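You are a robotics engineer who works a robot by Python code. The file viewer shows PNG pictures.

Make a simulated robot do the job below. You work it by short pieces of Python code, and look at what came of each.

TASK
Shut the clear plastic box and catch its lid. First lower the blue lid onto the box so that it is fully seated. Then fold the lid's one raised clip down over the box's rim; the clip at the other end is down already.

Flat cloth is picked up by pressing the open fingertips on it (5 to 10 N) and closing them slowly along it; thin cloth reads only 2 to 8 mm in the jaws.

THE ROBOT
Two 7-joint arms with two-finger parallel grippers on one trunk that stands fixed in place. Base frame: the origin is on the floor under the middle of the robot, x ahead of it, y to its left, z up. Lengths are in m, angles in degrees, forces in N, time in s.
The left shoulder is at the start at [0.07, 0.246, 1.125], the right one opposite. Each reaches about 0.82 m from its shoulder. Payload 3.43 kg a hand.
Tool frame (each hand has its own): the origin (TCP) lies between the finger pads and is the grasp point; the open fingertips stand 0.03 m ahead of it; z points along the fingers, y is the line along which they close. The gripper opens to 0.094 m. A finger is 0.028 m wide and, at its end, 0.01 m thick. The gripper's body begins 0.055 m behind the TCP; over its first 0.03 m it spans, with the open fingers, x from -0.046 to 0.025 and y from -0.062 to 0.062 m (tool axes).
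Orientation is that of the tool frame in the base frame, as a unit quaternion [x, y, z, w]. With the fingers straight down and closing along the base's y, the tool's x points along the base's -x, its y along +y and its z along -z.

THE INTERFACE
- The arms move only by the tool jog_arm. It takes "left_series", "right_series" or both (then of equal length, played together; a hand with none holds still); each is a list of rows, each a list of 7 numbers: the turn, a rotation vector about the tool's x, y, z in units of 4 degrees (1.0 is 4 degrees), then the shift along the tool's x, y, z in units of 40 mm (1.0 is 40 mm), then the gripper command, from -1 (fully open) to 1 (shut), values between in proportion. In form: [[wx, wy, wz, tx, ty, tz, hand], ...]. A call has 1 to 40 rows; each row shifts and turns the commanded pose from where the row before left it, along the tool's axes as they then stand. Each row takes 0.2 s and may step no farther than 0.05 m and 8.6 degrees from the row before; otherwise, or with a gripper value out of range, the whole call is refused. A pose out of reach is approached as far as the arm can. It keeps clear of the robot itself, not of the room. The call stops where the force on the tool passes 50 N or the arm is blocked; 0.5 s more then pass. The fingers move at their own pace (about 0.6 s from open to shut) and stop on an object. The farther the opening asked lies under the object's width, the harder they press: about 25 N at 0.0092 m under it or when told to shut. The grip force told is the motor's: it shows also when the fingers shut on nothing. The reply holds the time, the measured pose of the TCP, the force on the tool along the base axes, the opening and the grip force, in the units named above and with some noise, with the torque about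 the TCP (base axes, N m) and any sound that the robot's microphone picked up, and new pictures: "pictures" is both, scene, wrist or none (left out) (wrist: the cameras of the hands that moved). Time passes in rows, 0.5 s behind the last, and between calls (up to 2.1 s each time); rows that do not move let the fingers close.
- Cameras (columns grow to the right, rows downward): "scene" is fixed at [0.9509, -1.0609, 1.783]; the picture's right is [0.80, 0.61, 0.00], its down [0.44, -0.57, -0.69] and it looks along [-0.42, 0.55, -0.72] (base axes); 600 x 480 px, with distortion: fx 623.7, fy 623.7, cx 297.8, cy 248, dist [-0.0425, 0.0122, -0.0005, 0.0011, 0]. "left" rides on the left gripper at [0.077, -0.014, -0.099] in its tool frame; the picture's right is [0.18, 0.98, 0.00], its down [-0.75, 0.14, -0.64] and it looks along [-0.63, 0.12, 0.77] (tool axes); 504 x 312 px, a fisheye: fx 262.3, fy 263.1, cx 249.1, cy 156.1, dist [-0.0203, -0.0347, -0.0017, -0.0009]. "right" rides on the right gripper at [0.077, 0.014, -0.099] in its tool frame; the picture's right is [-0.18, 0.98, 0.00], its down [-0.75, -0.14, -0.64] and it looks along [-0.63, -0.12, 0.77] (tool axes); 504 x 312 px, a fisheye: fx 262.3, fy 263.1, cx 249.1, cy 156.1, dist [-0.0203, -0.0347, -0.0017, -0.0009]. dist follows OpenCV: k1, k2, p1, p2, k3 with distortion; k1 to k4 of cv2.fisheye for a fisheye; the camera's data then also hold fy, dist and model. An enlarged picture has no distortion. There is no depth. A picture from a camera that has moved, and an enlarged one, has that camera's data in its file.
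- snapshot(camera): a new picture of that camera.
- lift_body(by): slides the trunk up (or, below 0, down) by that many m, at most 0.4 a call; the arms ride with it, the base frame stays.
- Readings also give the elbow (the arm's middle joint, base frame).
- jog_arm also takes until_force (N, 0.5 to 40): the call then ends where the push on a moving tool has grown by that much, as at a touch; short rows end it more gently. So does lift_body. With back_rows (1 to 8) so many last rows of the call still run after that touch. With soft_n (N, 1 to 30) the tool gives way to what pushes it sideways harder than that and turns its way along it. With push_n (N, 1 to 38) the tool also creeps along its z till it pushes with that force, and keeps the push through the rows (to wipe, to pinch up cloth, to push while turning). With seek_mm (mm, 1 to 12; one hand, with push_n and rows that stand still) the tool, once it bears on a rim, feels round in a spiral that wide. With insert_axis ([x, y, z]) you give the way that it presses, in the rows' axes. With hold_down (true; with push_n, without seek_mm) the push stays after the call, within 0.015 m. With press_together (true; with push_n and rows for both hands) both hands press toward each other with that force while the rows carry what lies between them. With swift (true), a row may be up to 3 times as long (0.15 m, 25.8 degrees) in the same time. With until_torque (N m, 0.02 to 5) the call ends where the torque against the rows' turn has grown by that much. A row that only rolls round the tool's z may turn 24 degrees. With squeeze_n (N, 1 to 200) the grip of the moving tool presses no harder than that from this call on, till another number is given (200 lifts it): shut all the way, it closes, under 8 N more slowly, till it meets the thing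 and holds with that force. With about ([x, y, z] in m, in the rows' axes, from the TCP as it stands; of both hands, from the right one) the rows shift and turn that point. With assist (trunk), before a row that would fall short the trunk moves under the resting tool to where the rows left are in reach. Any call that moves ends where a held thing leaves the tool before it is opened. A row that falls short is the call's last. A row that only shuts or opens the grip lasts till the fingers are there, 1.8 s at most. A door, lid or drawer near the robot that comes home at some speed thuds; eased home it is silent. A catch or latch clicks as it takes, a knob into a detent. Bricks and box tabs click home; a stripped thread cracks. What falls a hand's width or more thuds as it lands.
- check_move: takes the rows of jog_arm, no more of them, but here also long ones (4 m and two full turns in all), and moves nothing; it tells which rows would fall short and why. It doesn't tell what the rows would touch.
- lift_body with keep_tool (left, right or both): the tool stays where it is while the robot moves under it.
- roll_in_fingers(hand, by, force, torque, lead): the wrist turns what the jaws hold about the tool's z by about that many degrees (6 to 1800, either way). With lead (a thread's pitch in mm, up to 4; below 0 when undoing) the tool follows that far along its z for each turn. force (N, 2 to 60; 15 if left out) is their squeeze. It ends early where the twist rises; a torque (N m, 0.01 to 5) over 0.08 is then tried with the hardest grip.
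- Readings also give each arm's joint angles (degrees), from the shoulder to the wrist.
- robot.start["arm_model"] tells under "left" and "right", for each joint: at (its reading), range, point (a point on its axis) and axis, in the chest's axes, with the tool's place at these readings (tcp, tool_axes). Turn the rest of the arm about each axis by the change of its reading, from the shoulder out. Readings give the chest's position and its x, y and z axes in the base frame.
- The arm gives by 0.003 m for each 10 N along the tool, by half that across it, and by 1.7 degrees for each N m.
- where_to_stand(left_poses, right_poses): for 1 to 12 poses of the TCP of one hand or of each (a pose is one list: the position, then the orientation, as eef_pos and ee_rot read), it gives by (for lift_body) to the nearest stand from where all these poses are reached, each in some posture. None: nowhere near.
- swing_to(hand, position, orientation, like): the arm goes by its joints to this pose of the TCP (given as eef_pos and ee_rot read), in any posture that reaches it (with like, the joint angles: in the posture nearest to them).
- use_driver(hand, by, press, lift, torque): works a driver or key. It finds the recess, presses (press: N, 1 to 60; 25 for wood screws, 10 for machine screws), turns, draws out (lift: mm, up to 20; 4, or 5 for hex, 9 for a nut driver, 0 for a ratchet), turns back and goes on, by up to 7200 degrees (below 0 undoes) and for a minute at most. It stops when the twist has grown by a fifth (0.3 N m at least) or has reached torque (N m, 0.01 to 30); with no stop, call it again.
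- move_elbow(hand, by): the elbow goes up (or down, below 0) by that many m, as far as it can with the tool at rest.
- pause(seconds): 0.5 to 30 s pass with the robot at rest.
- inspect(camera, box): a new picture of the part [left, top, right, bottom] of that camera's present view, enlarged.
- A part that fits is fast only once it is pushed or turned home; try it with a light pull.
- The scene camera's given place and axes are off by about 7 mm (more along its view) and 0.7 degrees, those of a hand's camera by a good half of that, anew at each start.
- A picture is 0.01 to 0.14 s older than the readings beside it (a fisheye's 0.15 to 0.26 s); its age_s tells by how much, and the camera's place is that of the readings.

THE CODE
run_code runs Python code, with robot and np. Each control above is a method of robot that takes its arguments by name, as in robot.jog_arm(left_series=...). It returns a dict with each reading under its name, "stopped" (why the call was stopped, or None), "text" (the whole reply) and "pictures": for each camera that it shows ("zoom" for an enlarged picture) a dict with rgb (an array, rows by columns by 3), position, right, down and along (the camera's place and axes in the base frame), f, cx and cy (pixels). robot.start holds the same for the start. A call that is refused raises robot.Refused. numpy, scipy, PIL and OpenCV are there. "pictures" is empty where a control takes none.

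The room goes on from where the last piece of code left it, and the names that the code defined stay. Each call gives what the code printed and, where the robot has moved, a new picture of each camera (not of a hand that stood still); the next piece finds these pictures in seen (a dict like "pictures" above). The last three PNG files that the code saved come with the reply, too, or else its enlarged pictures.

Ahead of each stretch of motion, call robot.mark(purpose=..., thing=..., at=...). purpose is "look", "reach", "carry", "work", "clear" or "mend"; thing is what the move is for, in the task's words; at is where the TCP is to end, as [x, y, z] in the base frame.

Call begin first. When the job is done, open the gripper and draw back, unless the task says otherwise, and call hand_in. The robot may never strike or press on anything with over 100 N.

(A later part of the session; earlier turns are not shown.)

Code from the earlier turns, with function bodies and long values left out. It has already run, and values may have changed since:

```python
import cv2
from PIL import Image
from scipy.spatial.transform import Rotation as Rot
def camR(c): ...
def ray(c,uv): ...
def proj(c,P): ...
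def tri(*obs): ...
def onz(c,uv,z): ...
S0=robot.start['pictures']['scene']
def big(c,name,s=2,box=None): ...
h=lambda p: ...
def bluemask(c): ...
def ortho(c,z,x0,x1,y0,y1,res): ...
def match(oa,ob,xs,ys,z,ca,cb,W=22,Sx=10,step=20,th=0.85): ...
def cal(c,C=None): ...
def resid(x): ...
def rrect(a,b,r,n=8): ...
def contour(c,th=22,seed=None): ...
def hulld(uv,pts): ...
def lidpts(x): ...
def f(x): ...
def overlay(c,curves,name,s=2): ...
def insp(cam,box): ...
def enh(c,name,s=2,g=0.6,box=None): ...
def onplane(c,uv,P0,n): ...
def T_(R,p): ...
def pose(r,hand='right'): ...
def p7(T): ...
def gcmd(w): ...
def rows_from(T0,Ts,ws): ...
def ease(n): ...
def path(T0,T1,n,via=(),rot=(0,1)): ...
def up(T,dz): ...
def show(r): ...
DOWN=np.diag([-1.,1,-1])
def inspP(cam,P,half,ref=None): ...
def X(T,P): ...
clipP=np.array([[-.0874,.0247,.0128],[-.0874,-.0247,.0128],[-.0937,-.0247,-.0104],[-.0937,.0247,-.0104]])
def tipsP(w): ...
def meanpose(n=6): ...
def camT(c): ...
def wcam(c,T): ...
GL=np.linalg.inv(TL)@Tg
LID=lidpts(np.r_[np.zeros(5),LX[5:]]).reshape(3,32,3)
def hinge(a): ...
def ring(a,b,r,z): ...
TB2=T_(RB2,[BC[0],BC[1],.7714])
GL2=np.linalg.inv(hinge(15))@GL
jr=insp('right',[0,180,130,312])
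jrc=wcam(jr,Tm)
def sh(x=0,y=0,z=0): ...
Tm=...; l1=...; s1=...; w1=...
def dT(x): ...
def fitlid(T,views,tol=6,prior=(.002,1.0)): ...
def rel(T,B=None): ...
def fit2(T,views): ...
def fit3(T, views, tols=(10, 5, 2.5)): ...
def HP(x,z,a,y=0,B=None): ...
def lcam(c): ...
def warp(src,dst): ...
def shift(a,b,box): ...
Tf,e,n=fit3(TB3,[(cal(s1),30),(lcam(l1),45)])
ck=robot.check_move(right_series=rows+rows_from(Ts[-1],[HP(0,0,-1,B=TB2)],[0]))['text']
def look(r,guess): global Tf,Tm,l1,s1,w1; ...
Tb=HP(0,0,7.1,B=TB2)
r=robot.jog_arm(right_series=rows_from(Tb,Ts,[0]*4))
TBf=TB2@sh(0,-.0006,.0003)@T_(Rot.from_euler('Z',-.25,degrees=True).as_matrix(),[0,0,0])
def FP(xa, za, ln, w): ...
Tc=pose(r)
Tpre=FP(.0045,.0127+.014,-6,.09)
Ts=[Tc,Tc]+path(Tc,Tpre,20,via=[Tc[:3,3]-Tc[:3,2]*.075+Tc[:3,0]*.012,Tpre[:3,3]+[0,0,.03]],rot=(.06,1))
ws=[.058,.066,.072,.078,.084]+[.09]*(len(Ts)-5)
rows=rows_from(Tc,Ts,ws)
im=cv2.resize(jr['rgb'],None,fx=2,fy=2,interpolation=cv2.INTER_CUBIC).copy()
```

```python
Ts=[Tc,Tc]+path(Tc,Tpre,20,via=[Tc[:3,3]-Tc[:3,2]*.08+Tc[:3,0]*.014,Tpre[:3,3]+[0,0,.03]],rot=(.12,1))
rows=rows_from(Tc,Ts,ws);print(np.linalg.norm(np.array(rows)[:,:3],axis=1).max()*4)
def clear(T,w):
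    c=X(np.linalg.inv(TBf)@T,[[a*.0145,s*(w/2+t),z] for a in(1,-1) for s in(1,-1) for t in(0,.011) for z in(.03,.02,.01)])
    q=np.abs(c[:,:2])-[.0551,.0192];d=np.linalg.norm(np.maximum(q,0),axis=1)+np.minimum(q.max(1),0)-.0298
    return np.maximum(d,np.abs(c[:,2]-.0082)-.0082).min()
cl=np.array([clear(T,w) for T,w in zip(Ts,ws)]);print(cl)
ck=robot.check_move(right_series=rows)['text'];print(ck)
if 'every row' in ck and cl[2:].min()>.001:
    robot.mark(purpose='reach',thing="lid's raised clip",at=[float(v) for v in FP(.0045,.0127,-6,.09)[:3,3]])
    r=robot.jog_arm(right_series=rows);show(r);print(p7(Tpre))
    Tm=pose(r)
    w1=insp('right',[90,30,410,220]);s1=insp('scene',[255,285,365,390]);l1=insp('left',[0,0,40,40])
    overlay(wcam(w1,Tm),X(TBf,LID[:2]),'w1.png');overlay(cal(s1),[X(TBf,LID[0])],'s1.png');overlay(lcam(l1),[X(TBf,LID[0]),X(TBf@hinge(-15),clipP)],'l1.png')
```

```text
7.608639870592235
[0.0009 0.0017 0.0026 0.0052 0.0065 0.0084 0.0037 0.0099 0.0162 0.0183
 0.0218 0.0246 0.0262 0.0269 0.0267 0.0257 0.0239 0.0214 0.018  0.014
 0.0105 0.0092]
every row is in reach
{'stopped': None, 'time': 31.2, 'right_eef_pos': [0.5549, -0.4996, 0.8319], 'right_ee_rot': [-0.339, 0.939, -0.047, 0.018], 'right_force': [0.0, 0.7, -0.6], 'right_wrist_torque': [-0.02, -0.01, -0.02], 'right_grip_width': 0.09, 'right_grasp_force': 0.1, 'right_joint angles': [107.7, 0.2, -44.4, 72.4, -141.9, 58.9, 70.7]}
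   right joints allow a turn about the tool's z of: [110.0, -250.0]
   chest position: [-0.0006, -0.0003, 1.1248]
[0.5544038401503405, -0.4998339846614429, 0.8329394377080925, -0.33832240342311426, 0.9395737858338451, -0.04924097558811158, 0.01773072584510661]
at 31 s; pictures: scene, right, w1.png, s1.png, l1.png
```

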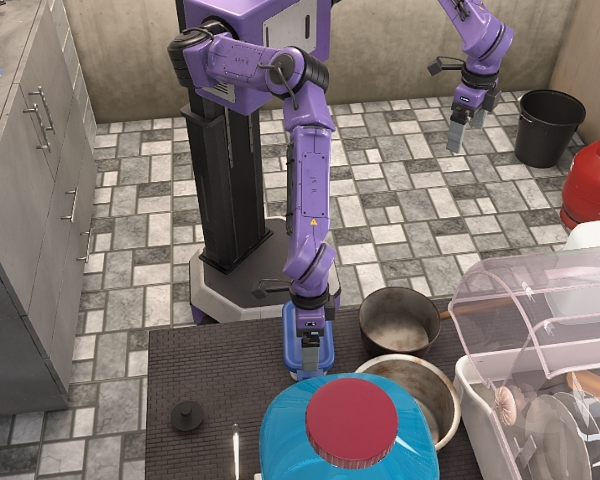

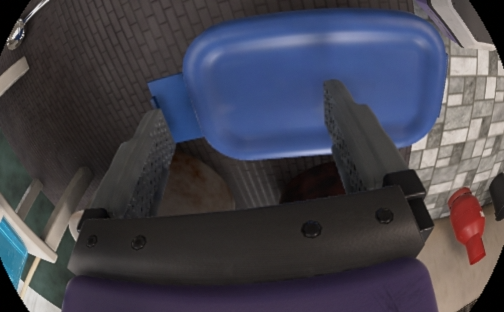

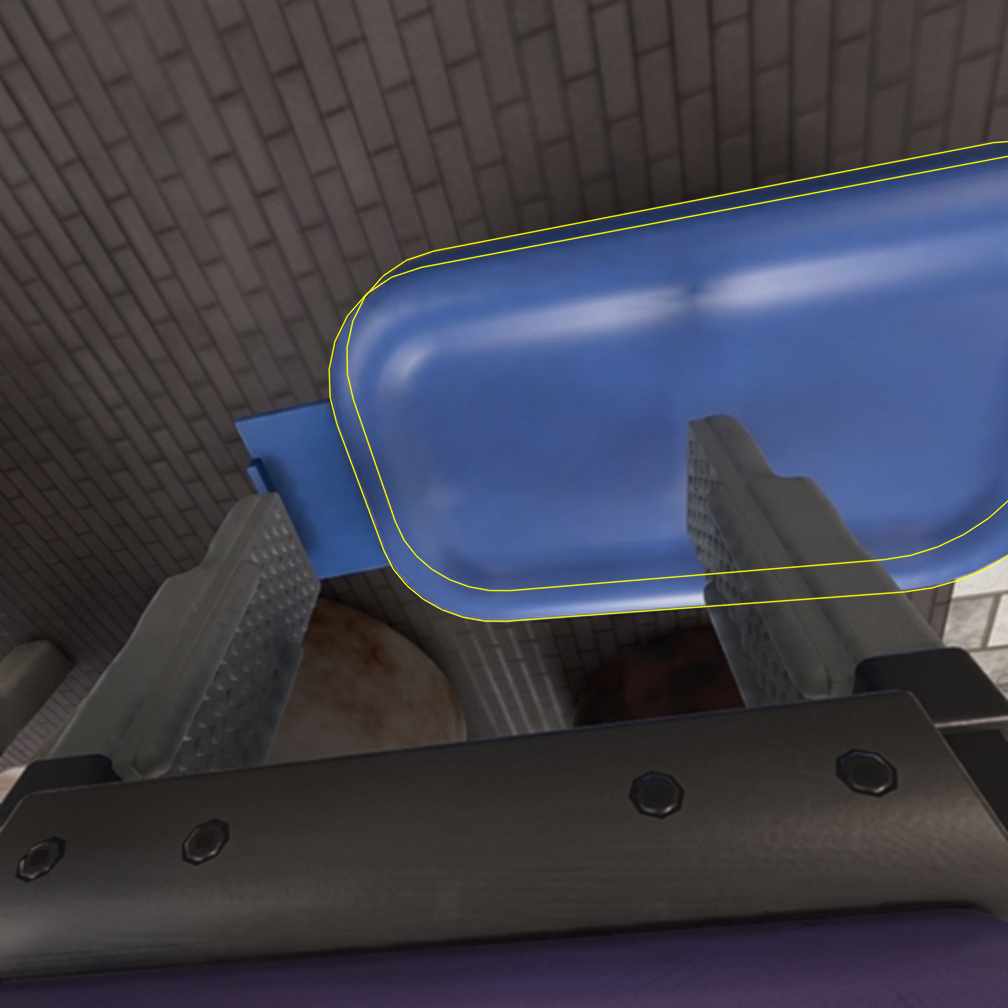

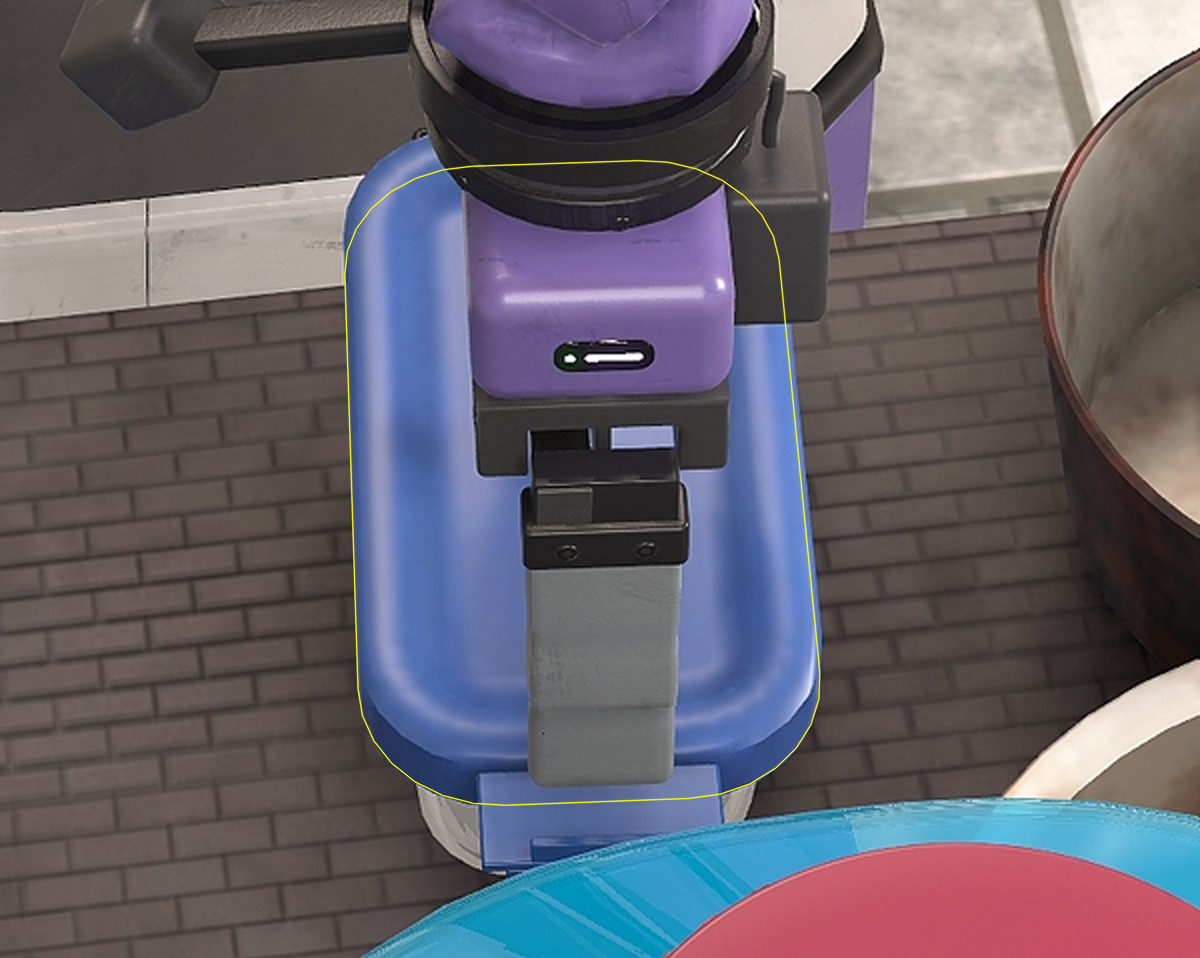

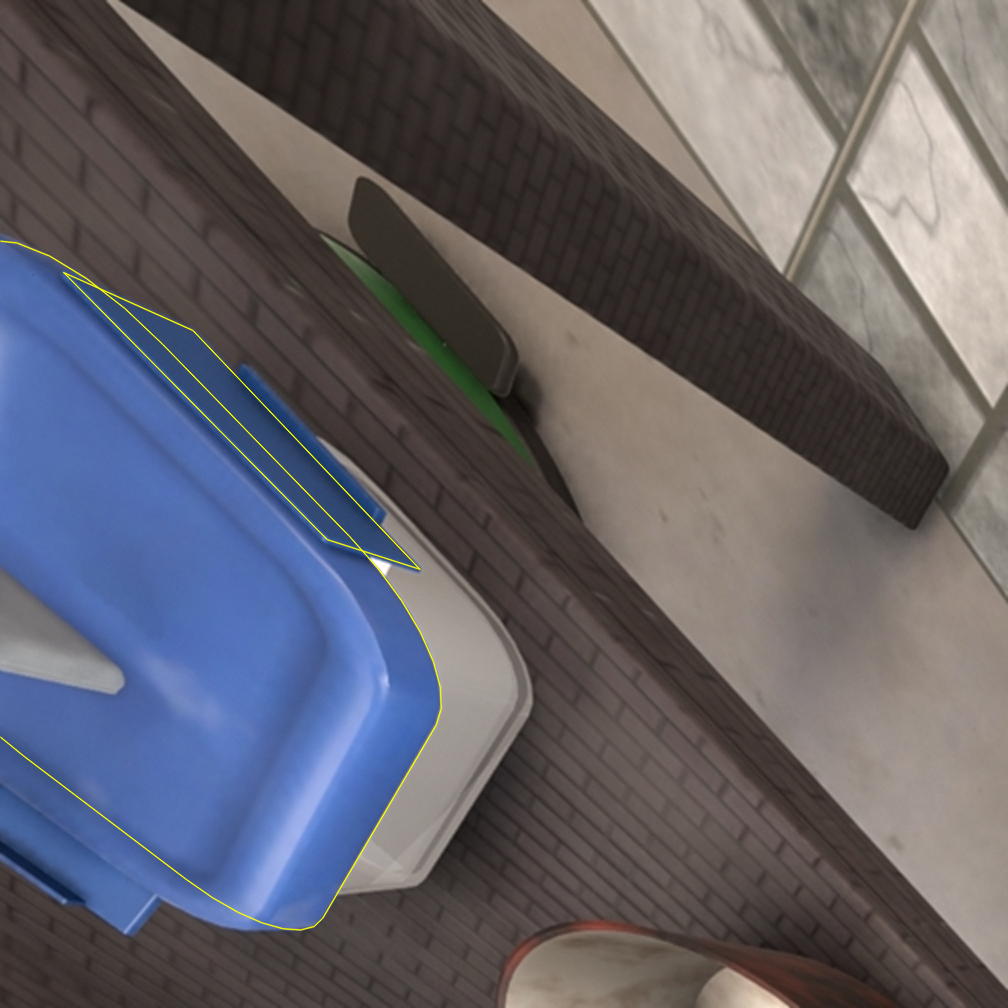

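```python
Tpr=FP(.0045,.0092,-6,.09)
robot.mark(purpose='work',thing='blue lid',at=[float(v) for v in Tpr[:3,3]])
zs=[.024,.0205,.0175,.0152,.0132,.0116,.0103,.0092]
r=robot.jog_arm(right_series=rows_from(Tpre,[FP(.0045,z,-6,.09) for z in zs],[.09]*len(zs)),until_force=18);show(r)
def fingers(r):
    T=np.linalg.inv(TBf)@pose(r);w=r['right_grip_width']
    print('A',X(T,[0,w/2,.03]),'B',X(T,[0,-w/2,.03]),'lean',np.degrees(np.arcsin(-T[0,2])).round(2),'F',np.array(r['right_force'])@TBf[:3,:3],'M',np.array(r['right_wrist_torque'])@TBf[:3,:3])
MIR=T_(np.diag([-1.,-1,1]),[0,0,0])
def look2(r,ang=97.5):
    global w1,s1,l1,Tm,Tf
    Tm=pose(r);fingers(r)
    w1=insp('right',[100,40,280,190]);s1=insp('scene',[255,285,365,390]);l1=insp('left',[0,0,40,40])
    Tf,e,n=fit3(TBf,[(cal(s1),30),(lcam(l1),45)],tols=(5,2.5));print(e,n,'fit',rel(Tf,TB2))
    C=X(TBf@MIR@hinge(ang-15),clipP)
    overlay(wcam(w1,Tm),[X(TBf,LID[1]),C],'w1.png');overlay(cal(s1),[X(TBf,LID[0]),C],'s1.png');overlay(lcam(l1),[X(TBf,LID[0]),C],'l1.png')
look2(r)
```

```text
{'stopped': None, 'time': 33.1, 'right_eef_pos': [0.5554, -0.4996, 0.8187], 'right_ee_rot': [-0.339, 0.94, -0.045, 0.017], 'right_force': [1.2, -1.9, 7.7], 'right_wrist_torque': [0.26, 0.25, -0.01], 'right_grip_width': 0.0898, 'right_grasp_force': 0.2, 'right_joint angles': [105.7, 0.8, -44.1, 70.9, -141.1, 58.4, 71.0]}
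   right joints allow a turn about the tool's z of: [110.0, -250.0]
   chest position: [0.0002, 0.0005, 1.1247]
A [0.0048 0.0009 0.0128] B [0.0941 0.001  0.0215] lean -5.51 F [ 2.2289 -0.2867  7.7   ] M [-0.0269  0.3597 -0.01  ]
0.19154386095692644 [208, 100] fit ('ctr', array([-0.0001, -0.0005, -0.0001]), 'hinge', array([-0.    ,  0.    ,  0.0001]), 'ypr', array([-0.32,  0.14,  0.  ]))
at 33 s; pictures: scene, right, w1.png, s1.png, l1.png
```

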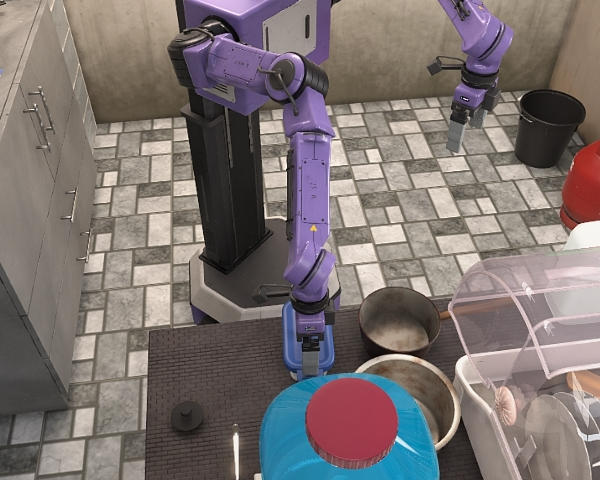

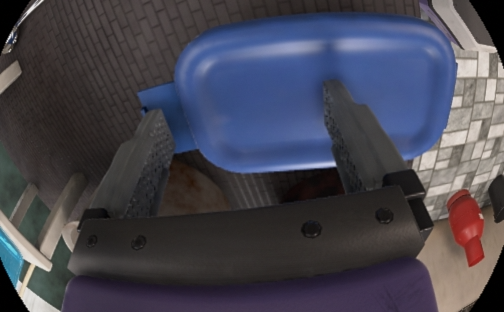

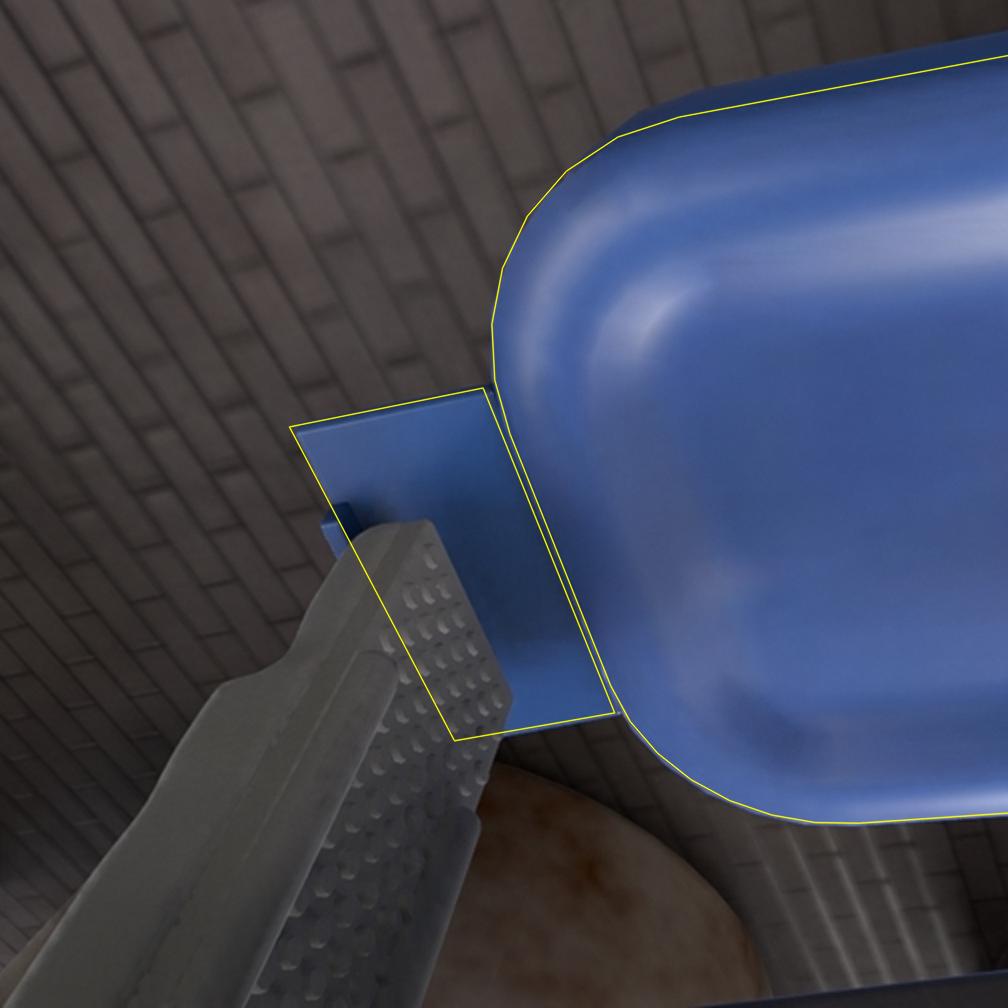

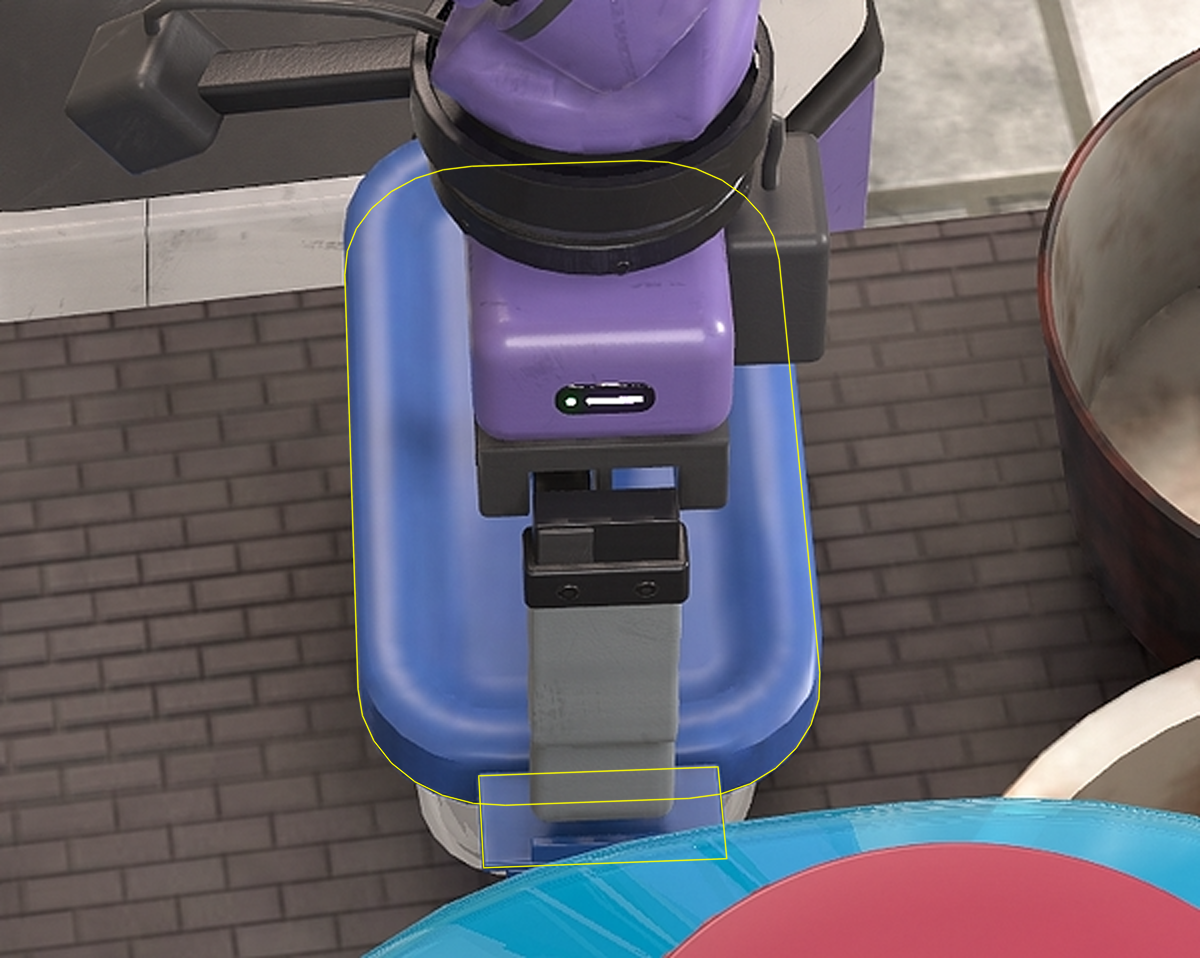

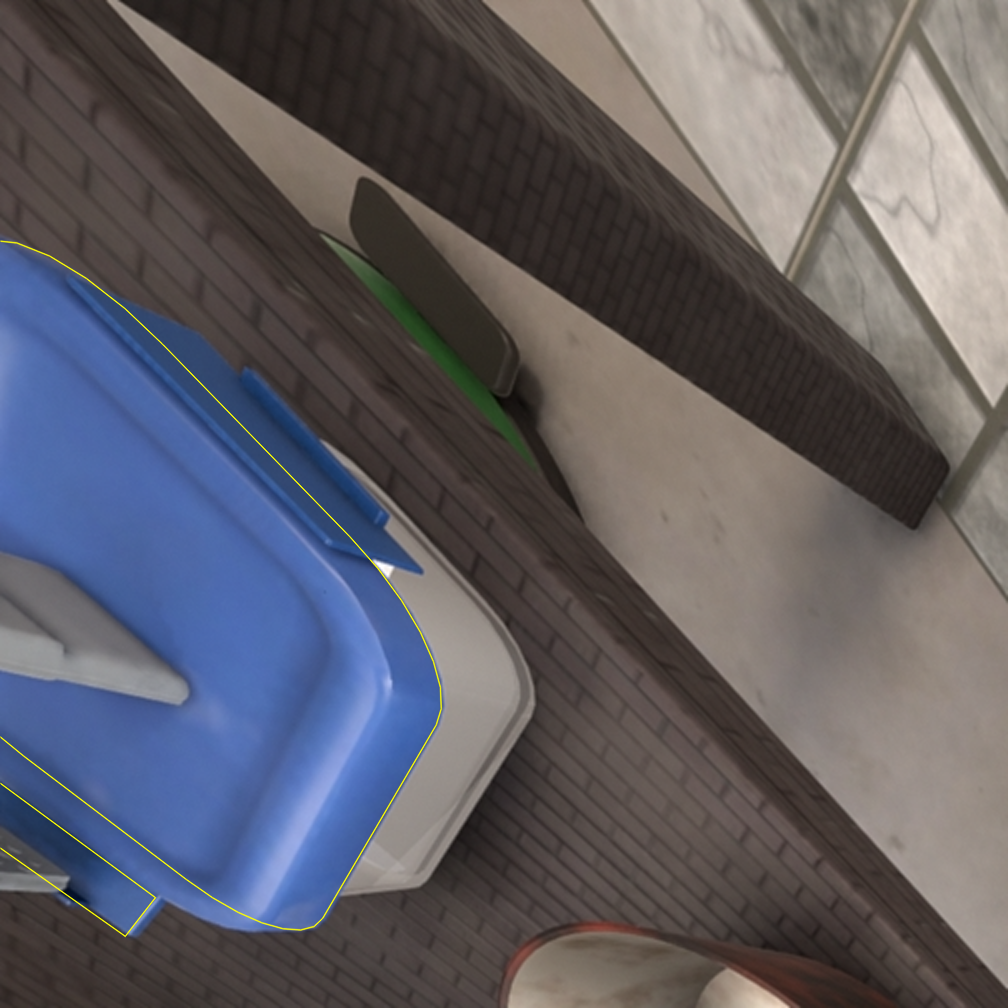

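```python
Ts=[FP(.0048,.0075,-6,.09),FP(.0048,.006,-6,.09)]+[FP(.0048,.006-.0006*min(1,2.5*s_),-6+15.5*s_,.09) for s_ in ease(8)]
rows=rows_from(Tpr,Ts,[.09]*len(Ts));ck=robot.check_move(right_series=rows)['text'];print(ck)
if 'every row' in ck:
    robot.mark(purpose='work',thing="lid's raised clip",at=[float(v) for v in FP(.0048,.012,10.5,.084)[:3,3]])
    r=robot.jog_arm(right_series=rows);show(r);Tcm=Ts[-1];look2(r,22)
```

```text
every row is in reach
{'stopped': None, 'time': 35.5, 'right_eef_pos': [0.5594, -0.505, 0.8043], 'right_ee_rot': [-0.338, 0.937, 0.084, -0.029], 'right_force': [1.7, -2.5, 13.8], 'right_wrist_torque': [0.45, 0.4, -0.06], 'right_grip_width': 0.0898, 'right_grasp_force': 0.1, 'right_joint angles': [91.6, 10.6, -51.6, 43.7, -147.1, 90.7, 66.3]}
   right joints allow a turn about the tool's z of: [110.0, -240.0]
   chest position: [-0.0019, 0.0019, 1.125]
A [0.0038 0.0006 0.011 ] B [ 0.0922  0.0007 -0.0049] lean 10.2 F [ 3.0099 -0.284  13.8   ] M [-0.0213  0.6017 -0.06  ]
0.3450829514452778 [156, 125] fit ('ctr', array([-0.0012, -0.0002, -0.0008]), 'hinge', array([-0.0012,  0.0003, -0.0004]), 'ypr', array([-0.33,  0.26, -0.01]))
at 35 s; pictures: scene, right, w1.png, s1.png, l1.png
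```

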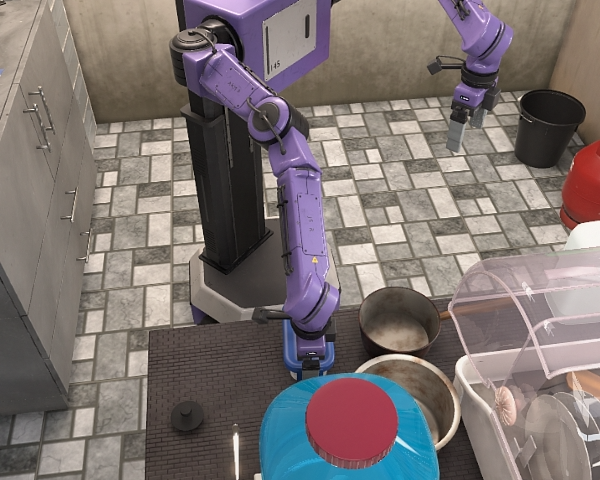

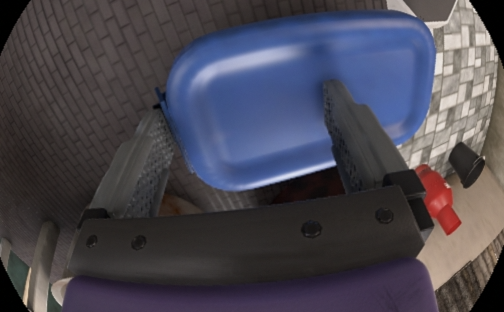

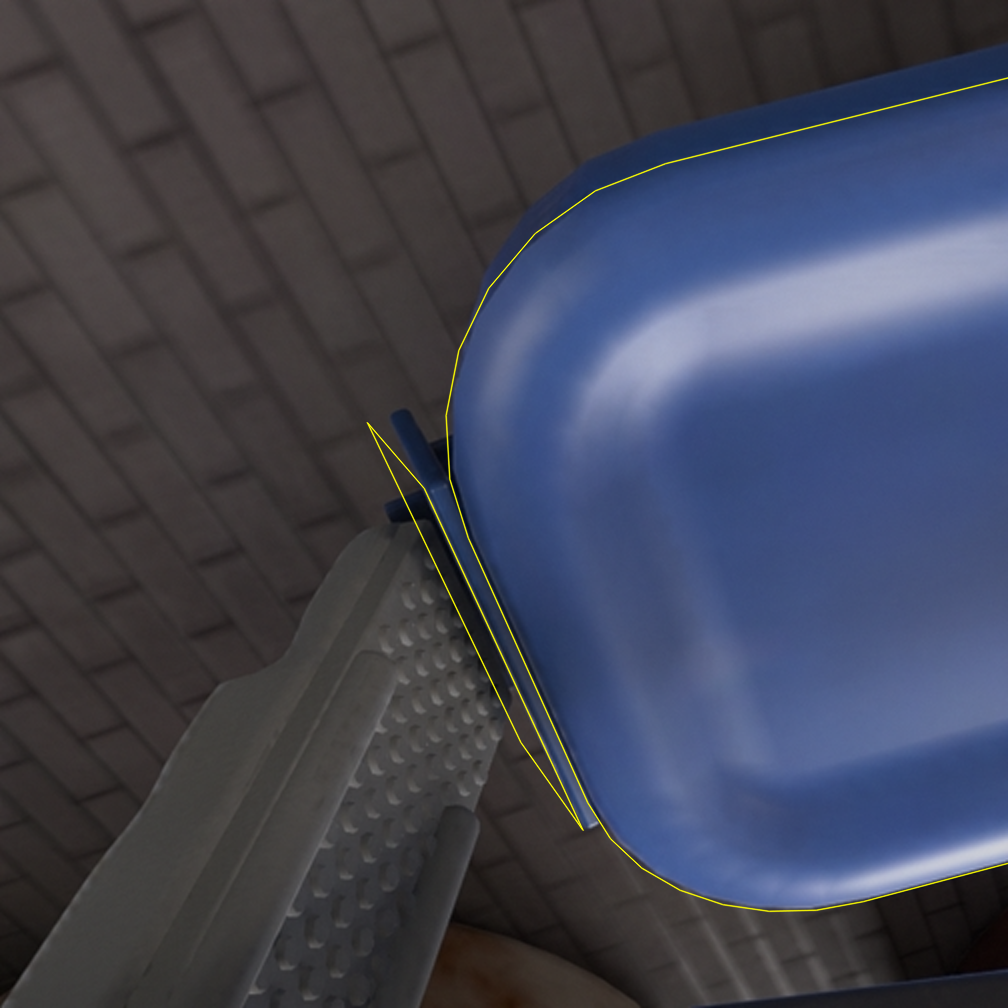

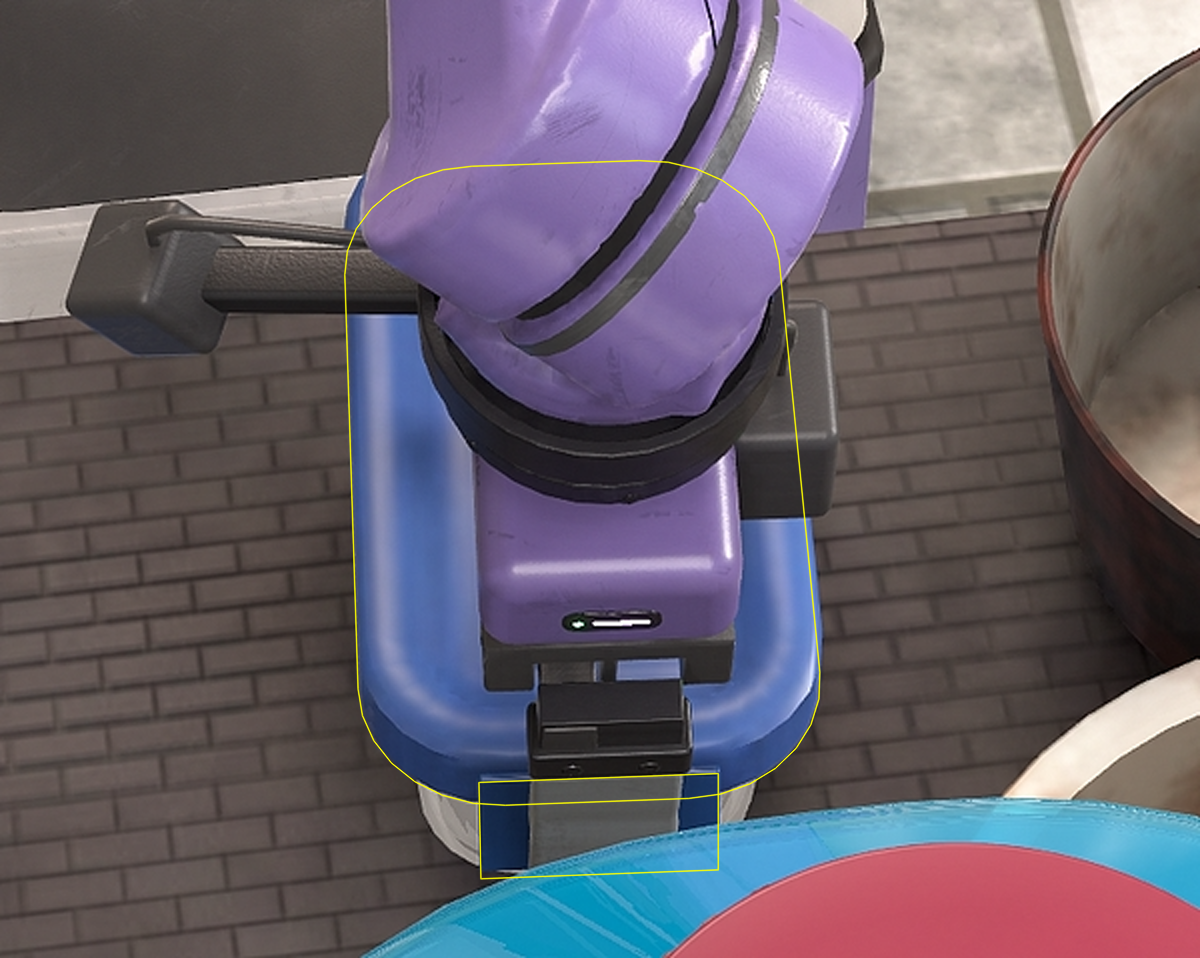

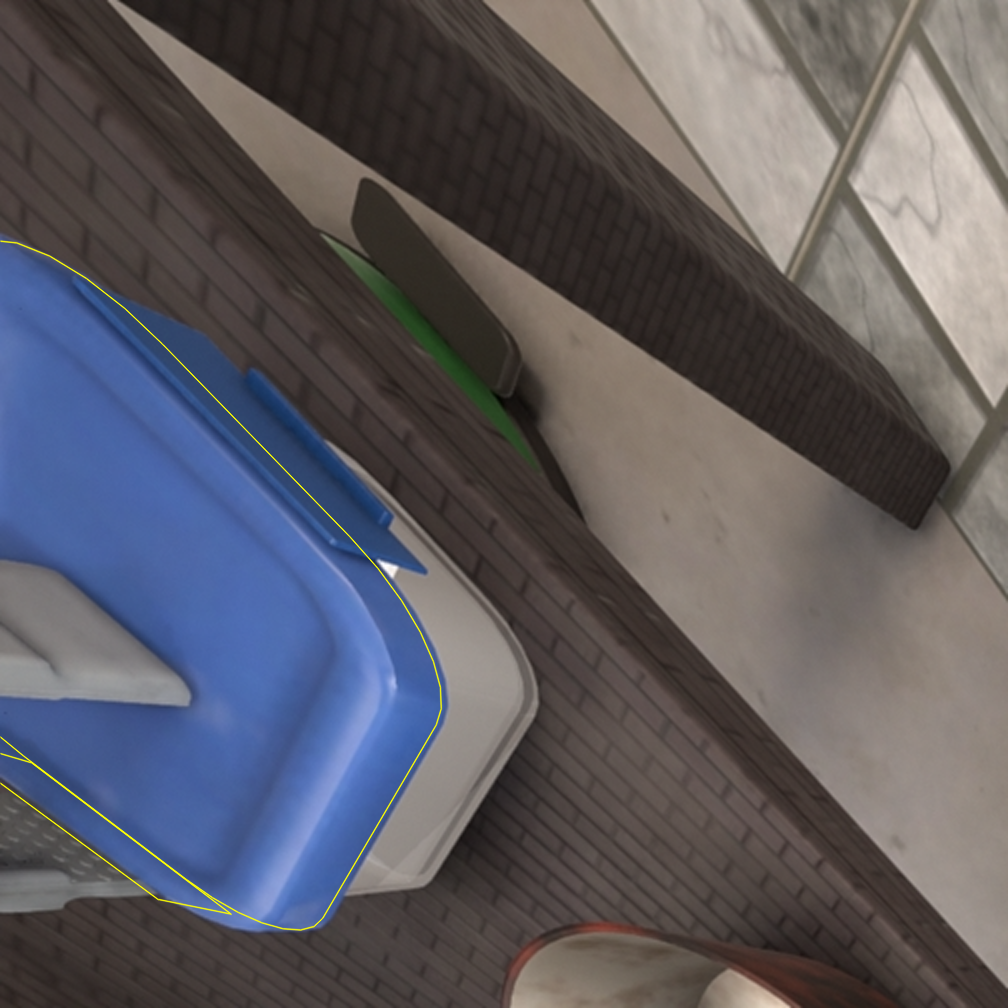

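```python
r=robot.jog_arm(right_series=[[0,0,0,0,.0015/.04,0,gcmd(.0866)],[0,0,0,0,.001/.04,0,gcmd(.0832)],[0,0,0,0,0,0,gcmd(.0798)]]);show(r);look2(r,0)
```

```text
{'stopped': None, 'time': 40.9, 'right_eef_pos': [0.5585, -0.5027, 0.8055], 'right_ee_rot': [-0.338, 0.936, 0.088, -0.03], 'right_force': [0.9, -1.0, 11.3], 'right_wrist_torque': [0.58, 0.5, 0.01], 'right_grip_width': 0.0848, 'right_grasp_force': 12.1, 'right_joint angles': [91.8, 10.3, -51.7, 44.4, -147.1, 91.0, 65.9]}
   right joints allow a turn about the tool's z of: [110.0, -240.0]
   chest position: [-0.0018, 0.0019, 1.1249]
   heard: click
A [0.0037 0.0013 0.0122] B [ 0.087   0.0015 -0.0035] lean 10.67 F [ 1.3442  0.0559 11.3   ] M [-0.0155  0.7656  0.01  ]
0.3242481614062598 [158, 122] fit ('ctr', array([-0.0009, -0.0002, -0.0004]), 'hinge', array([-0.0009,  0.0003, -0.    ]), 'ypr', array([-0.32,  0.24, -0.  ]))
at 41 s; pictures: scene, right, w1.png, s1.png, l1.png
```

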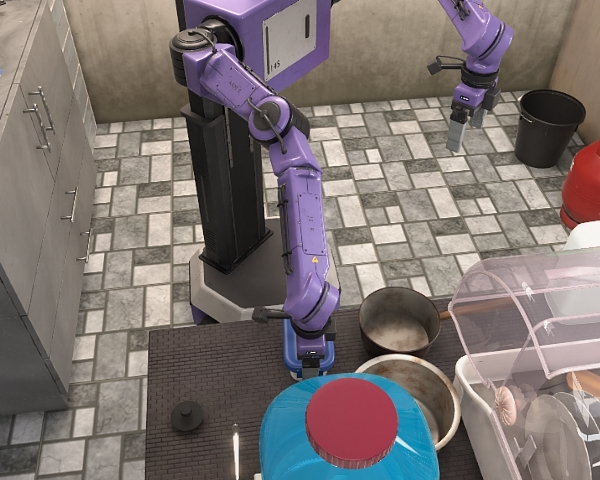

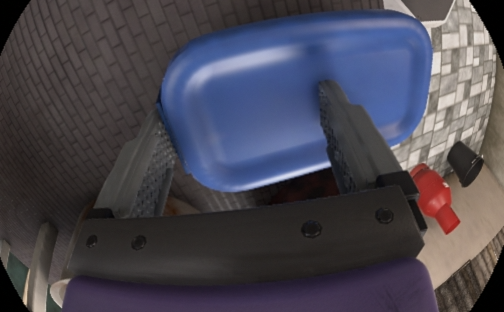

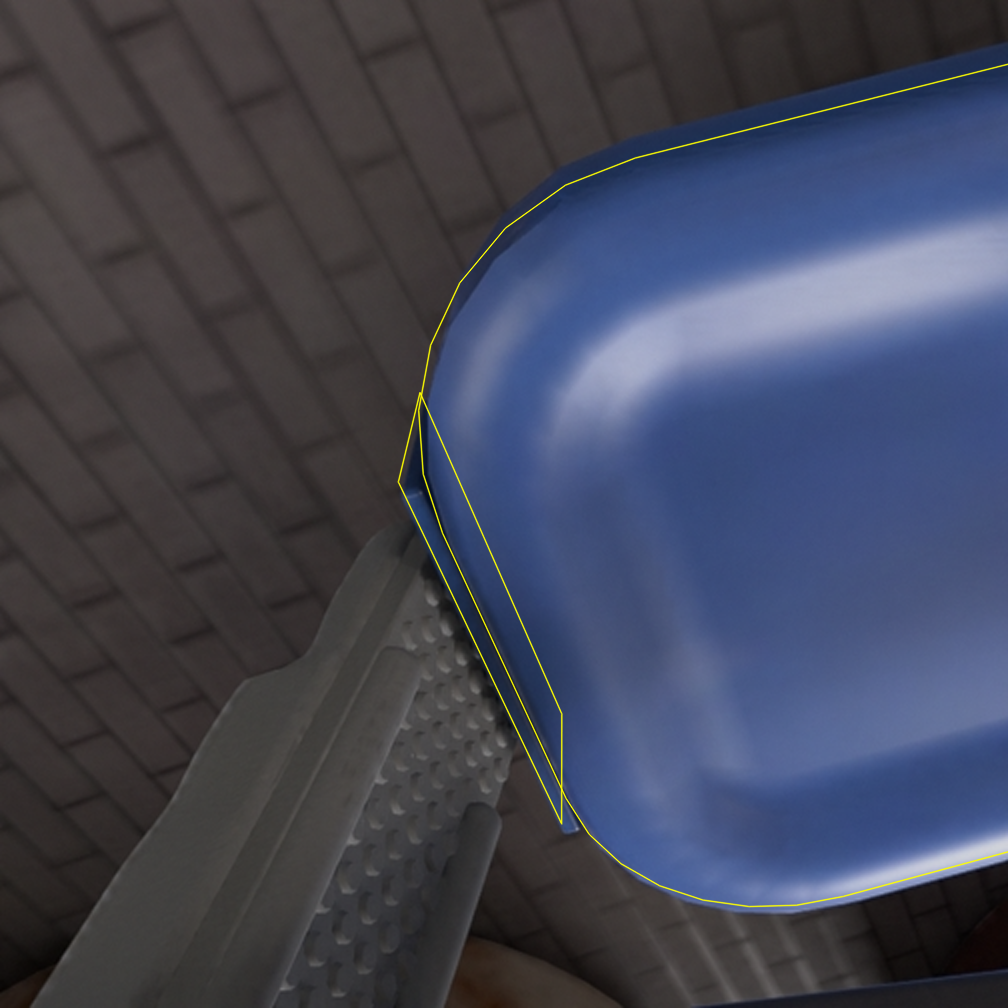

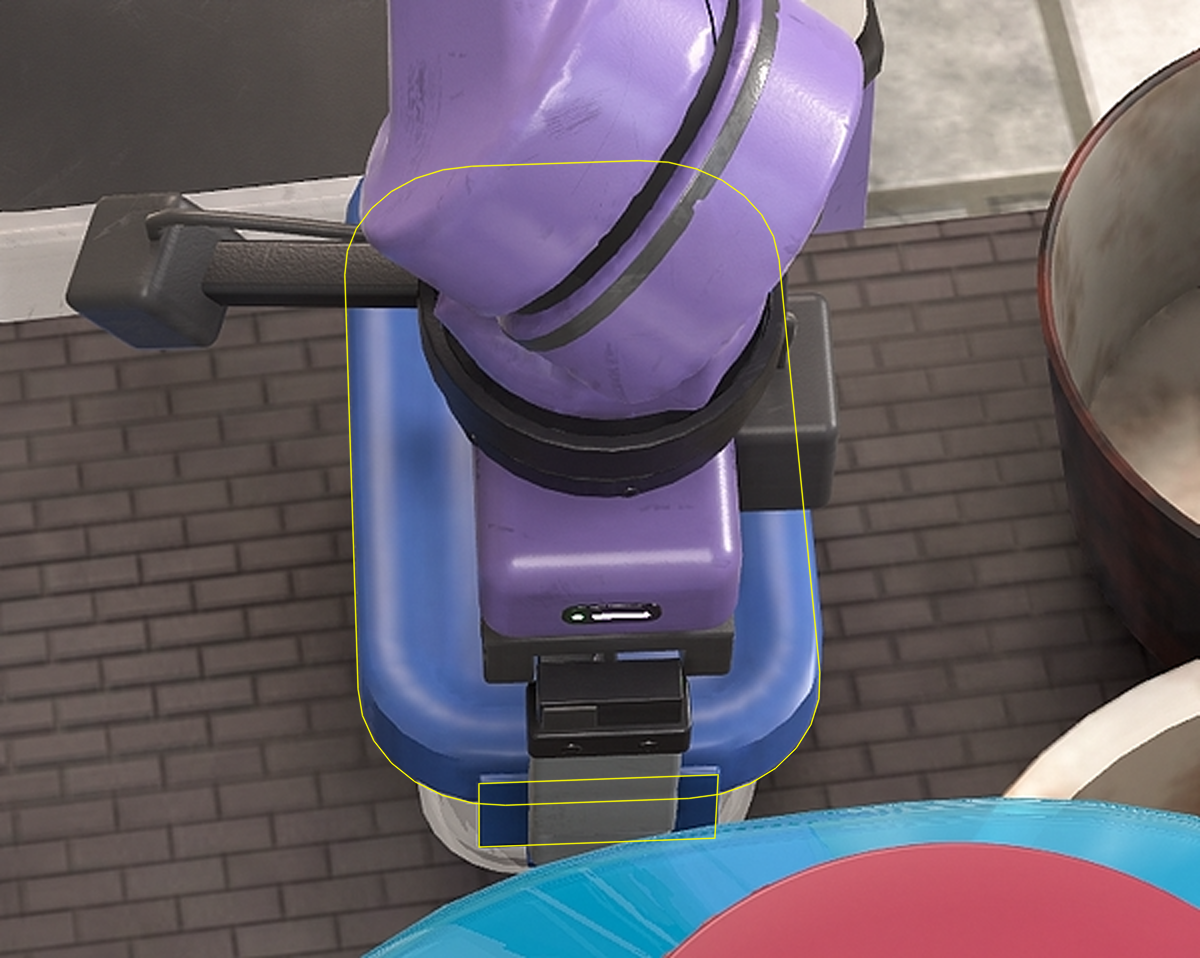

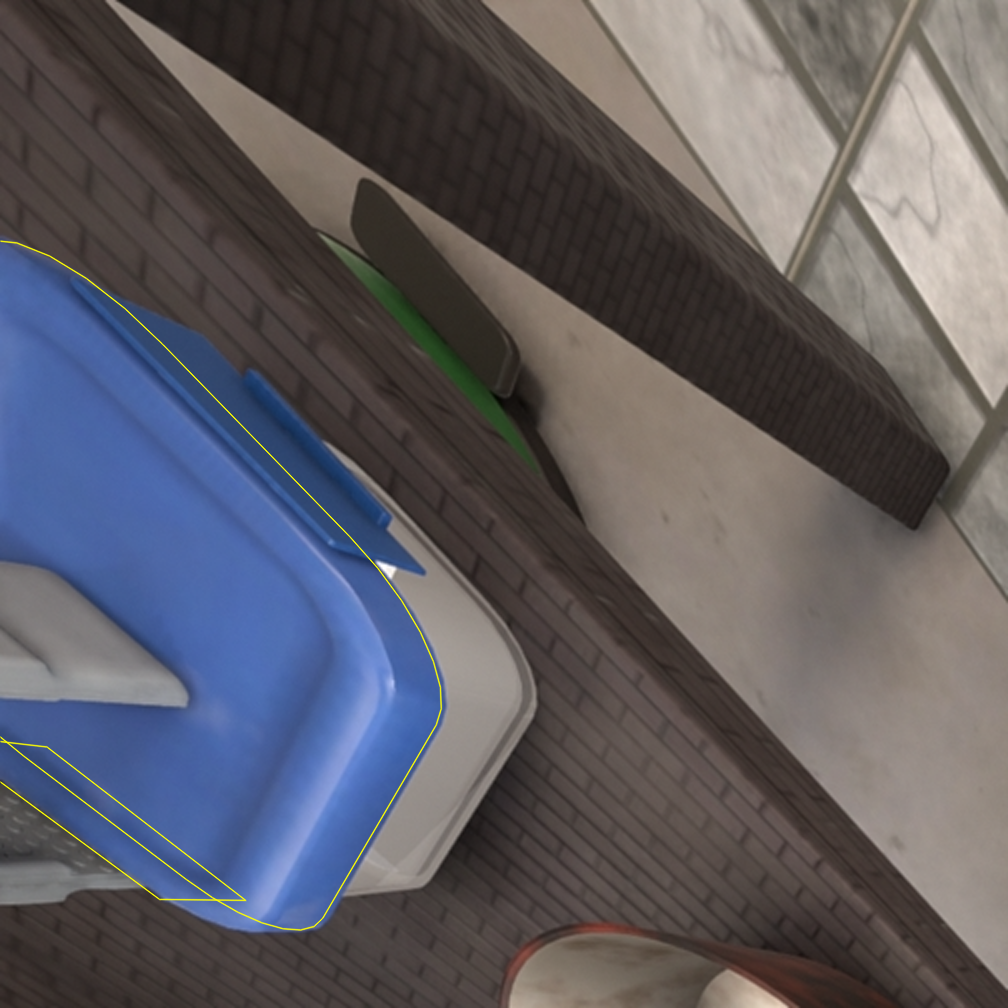

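```python
Tc=Tcm@sh(0,.0025,0)
Ta=[up(Tc,.0005),up(Tc@sh(0,-.0012,0),.0015),up(Tc@sh(0,-.0028,0),.003),up(Tc@sh(0,-.0035,0),.007)]
Tend=T_(Rot.from_euler('Z',40,degrees=True).as_matrix()@DOWN,[.43,-.53,.96])
Ts=Ta+path(Ta[-1],Tend,11,via=[Ta[-1][:3,3]+[0,0,.11]])
rows=rows_from(Tc,Ts,[.085,.0885,.092]+[.094]*(len(Ts)-3));ck=robot.check_move(right_series=rows)['text'];print(ck)
if 'every row' in ck:
    robot.mark(purpose='clear',thing='clear plastic box',at=[.43,-.53,.96])
    r=robot.jog_arm(right_series=rows);show(r)
    s1=insp('scene',[255,285,365,390]);l1=insp('left',[0,0,40,40]);s2=insp('scene',[278,340,343,388])
    Tf,e,n=fit3(TBf,[(cal(s1),30),(lcam(l1),45)],tols=(5,2.5));print(e,n,'fit',rel(Tf,TB2))
    overlay(cal(s2),[X(Tf@MIR@hinge(-15),clipP)],'s2.png');overlay(lcam(l1),[X(Tf@hinge(-15),clipP)],'l1.png')
    w1=insp('right',[150,90,390,220]);enh(w1,'w1.png',g=.8)
```

```text
every row is in reach
{'stopped': None, 'time': 45.7, 'right_eef_pos': [0.4309, -0.5304, 0.9576], 'right_ee_rot': [-0.342, 0.94, 0.003, 0.002], 'right_force': [0.1, 0.0, -0.1], 'right_wrist_torque': [0.02, 0.01, -0.01], 'right_grip_width': 0.0923, 'right_grasp_force': 0.2, 'right_joint angles': [122.7, -7.0, -61.5, 97.0, -144.4, 78.3, 43.3]}
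   right joints allow a turn about the tool's z of: [180.0, -230.0]
   chest position: [0.0011, -0.0002, 1.1255]
0.26287426714537787 [291, 133] fit ('ctr', array([-0.0016, -0.0004,  0.0002]), 'hinge', array([-0.0016,  0.0001,  0.0005]), 'ypr', array([-0.35,  0.2 , -0.  ]))
at 46 s; pictures: scene, right, s2.png, l1.png, w1.png
```

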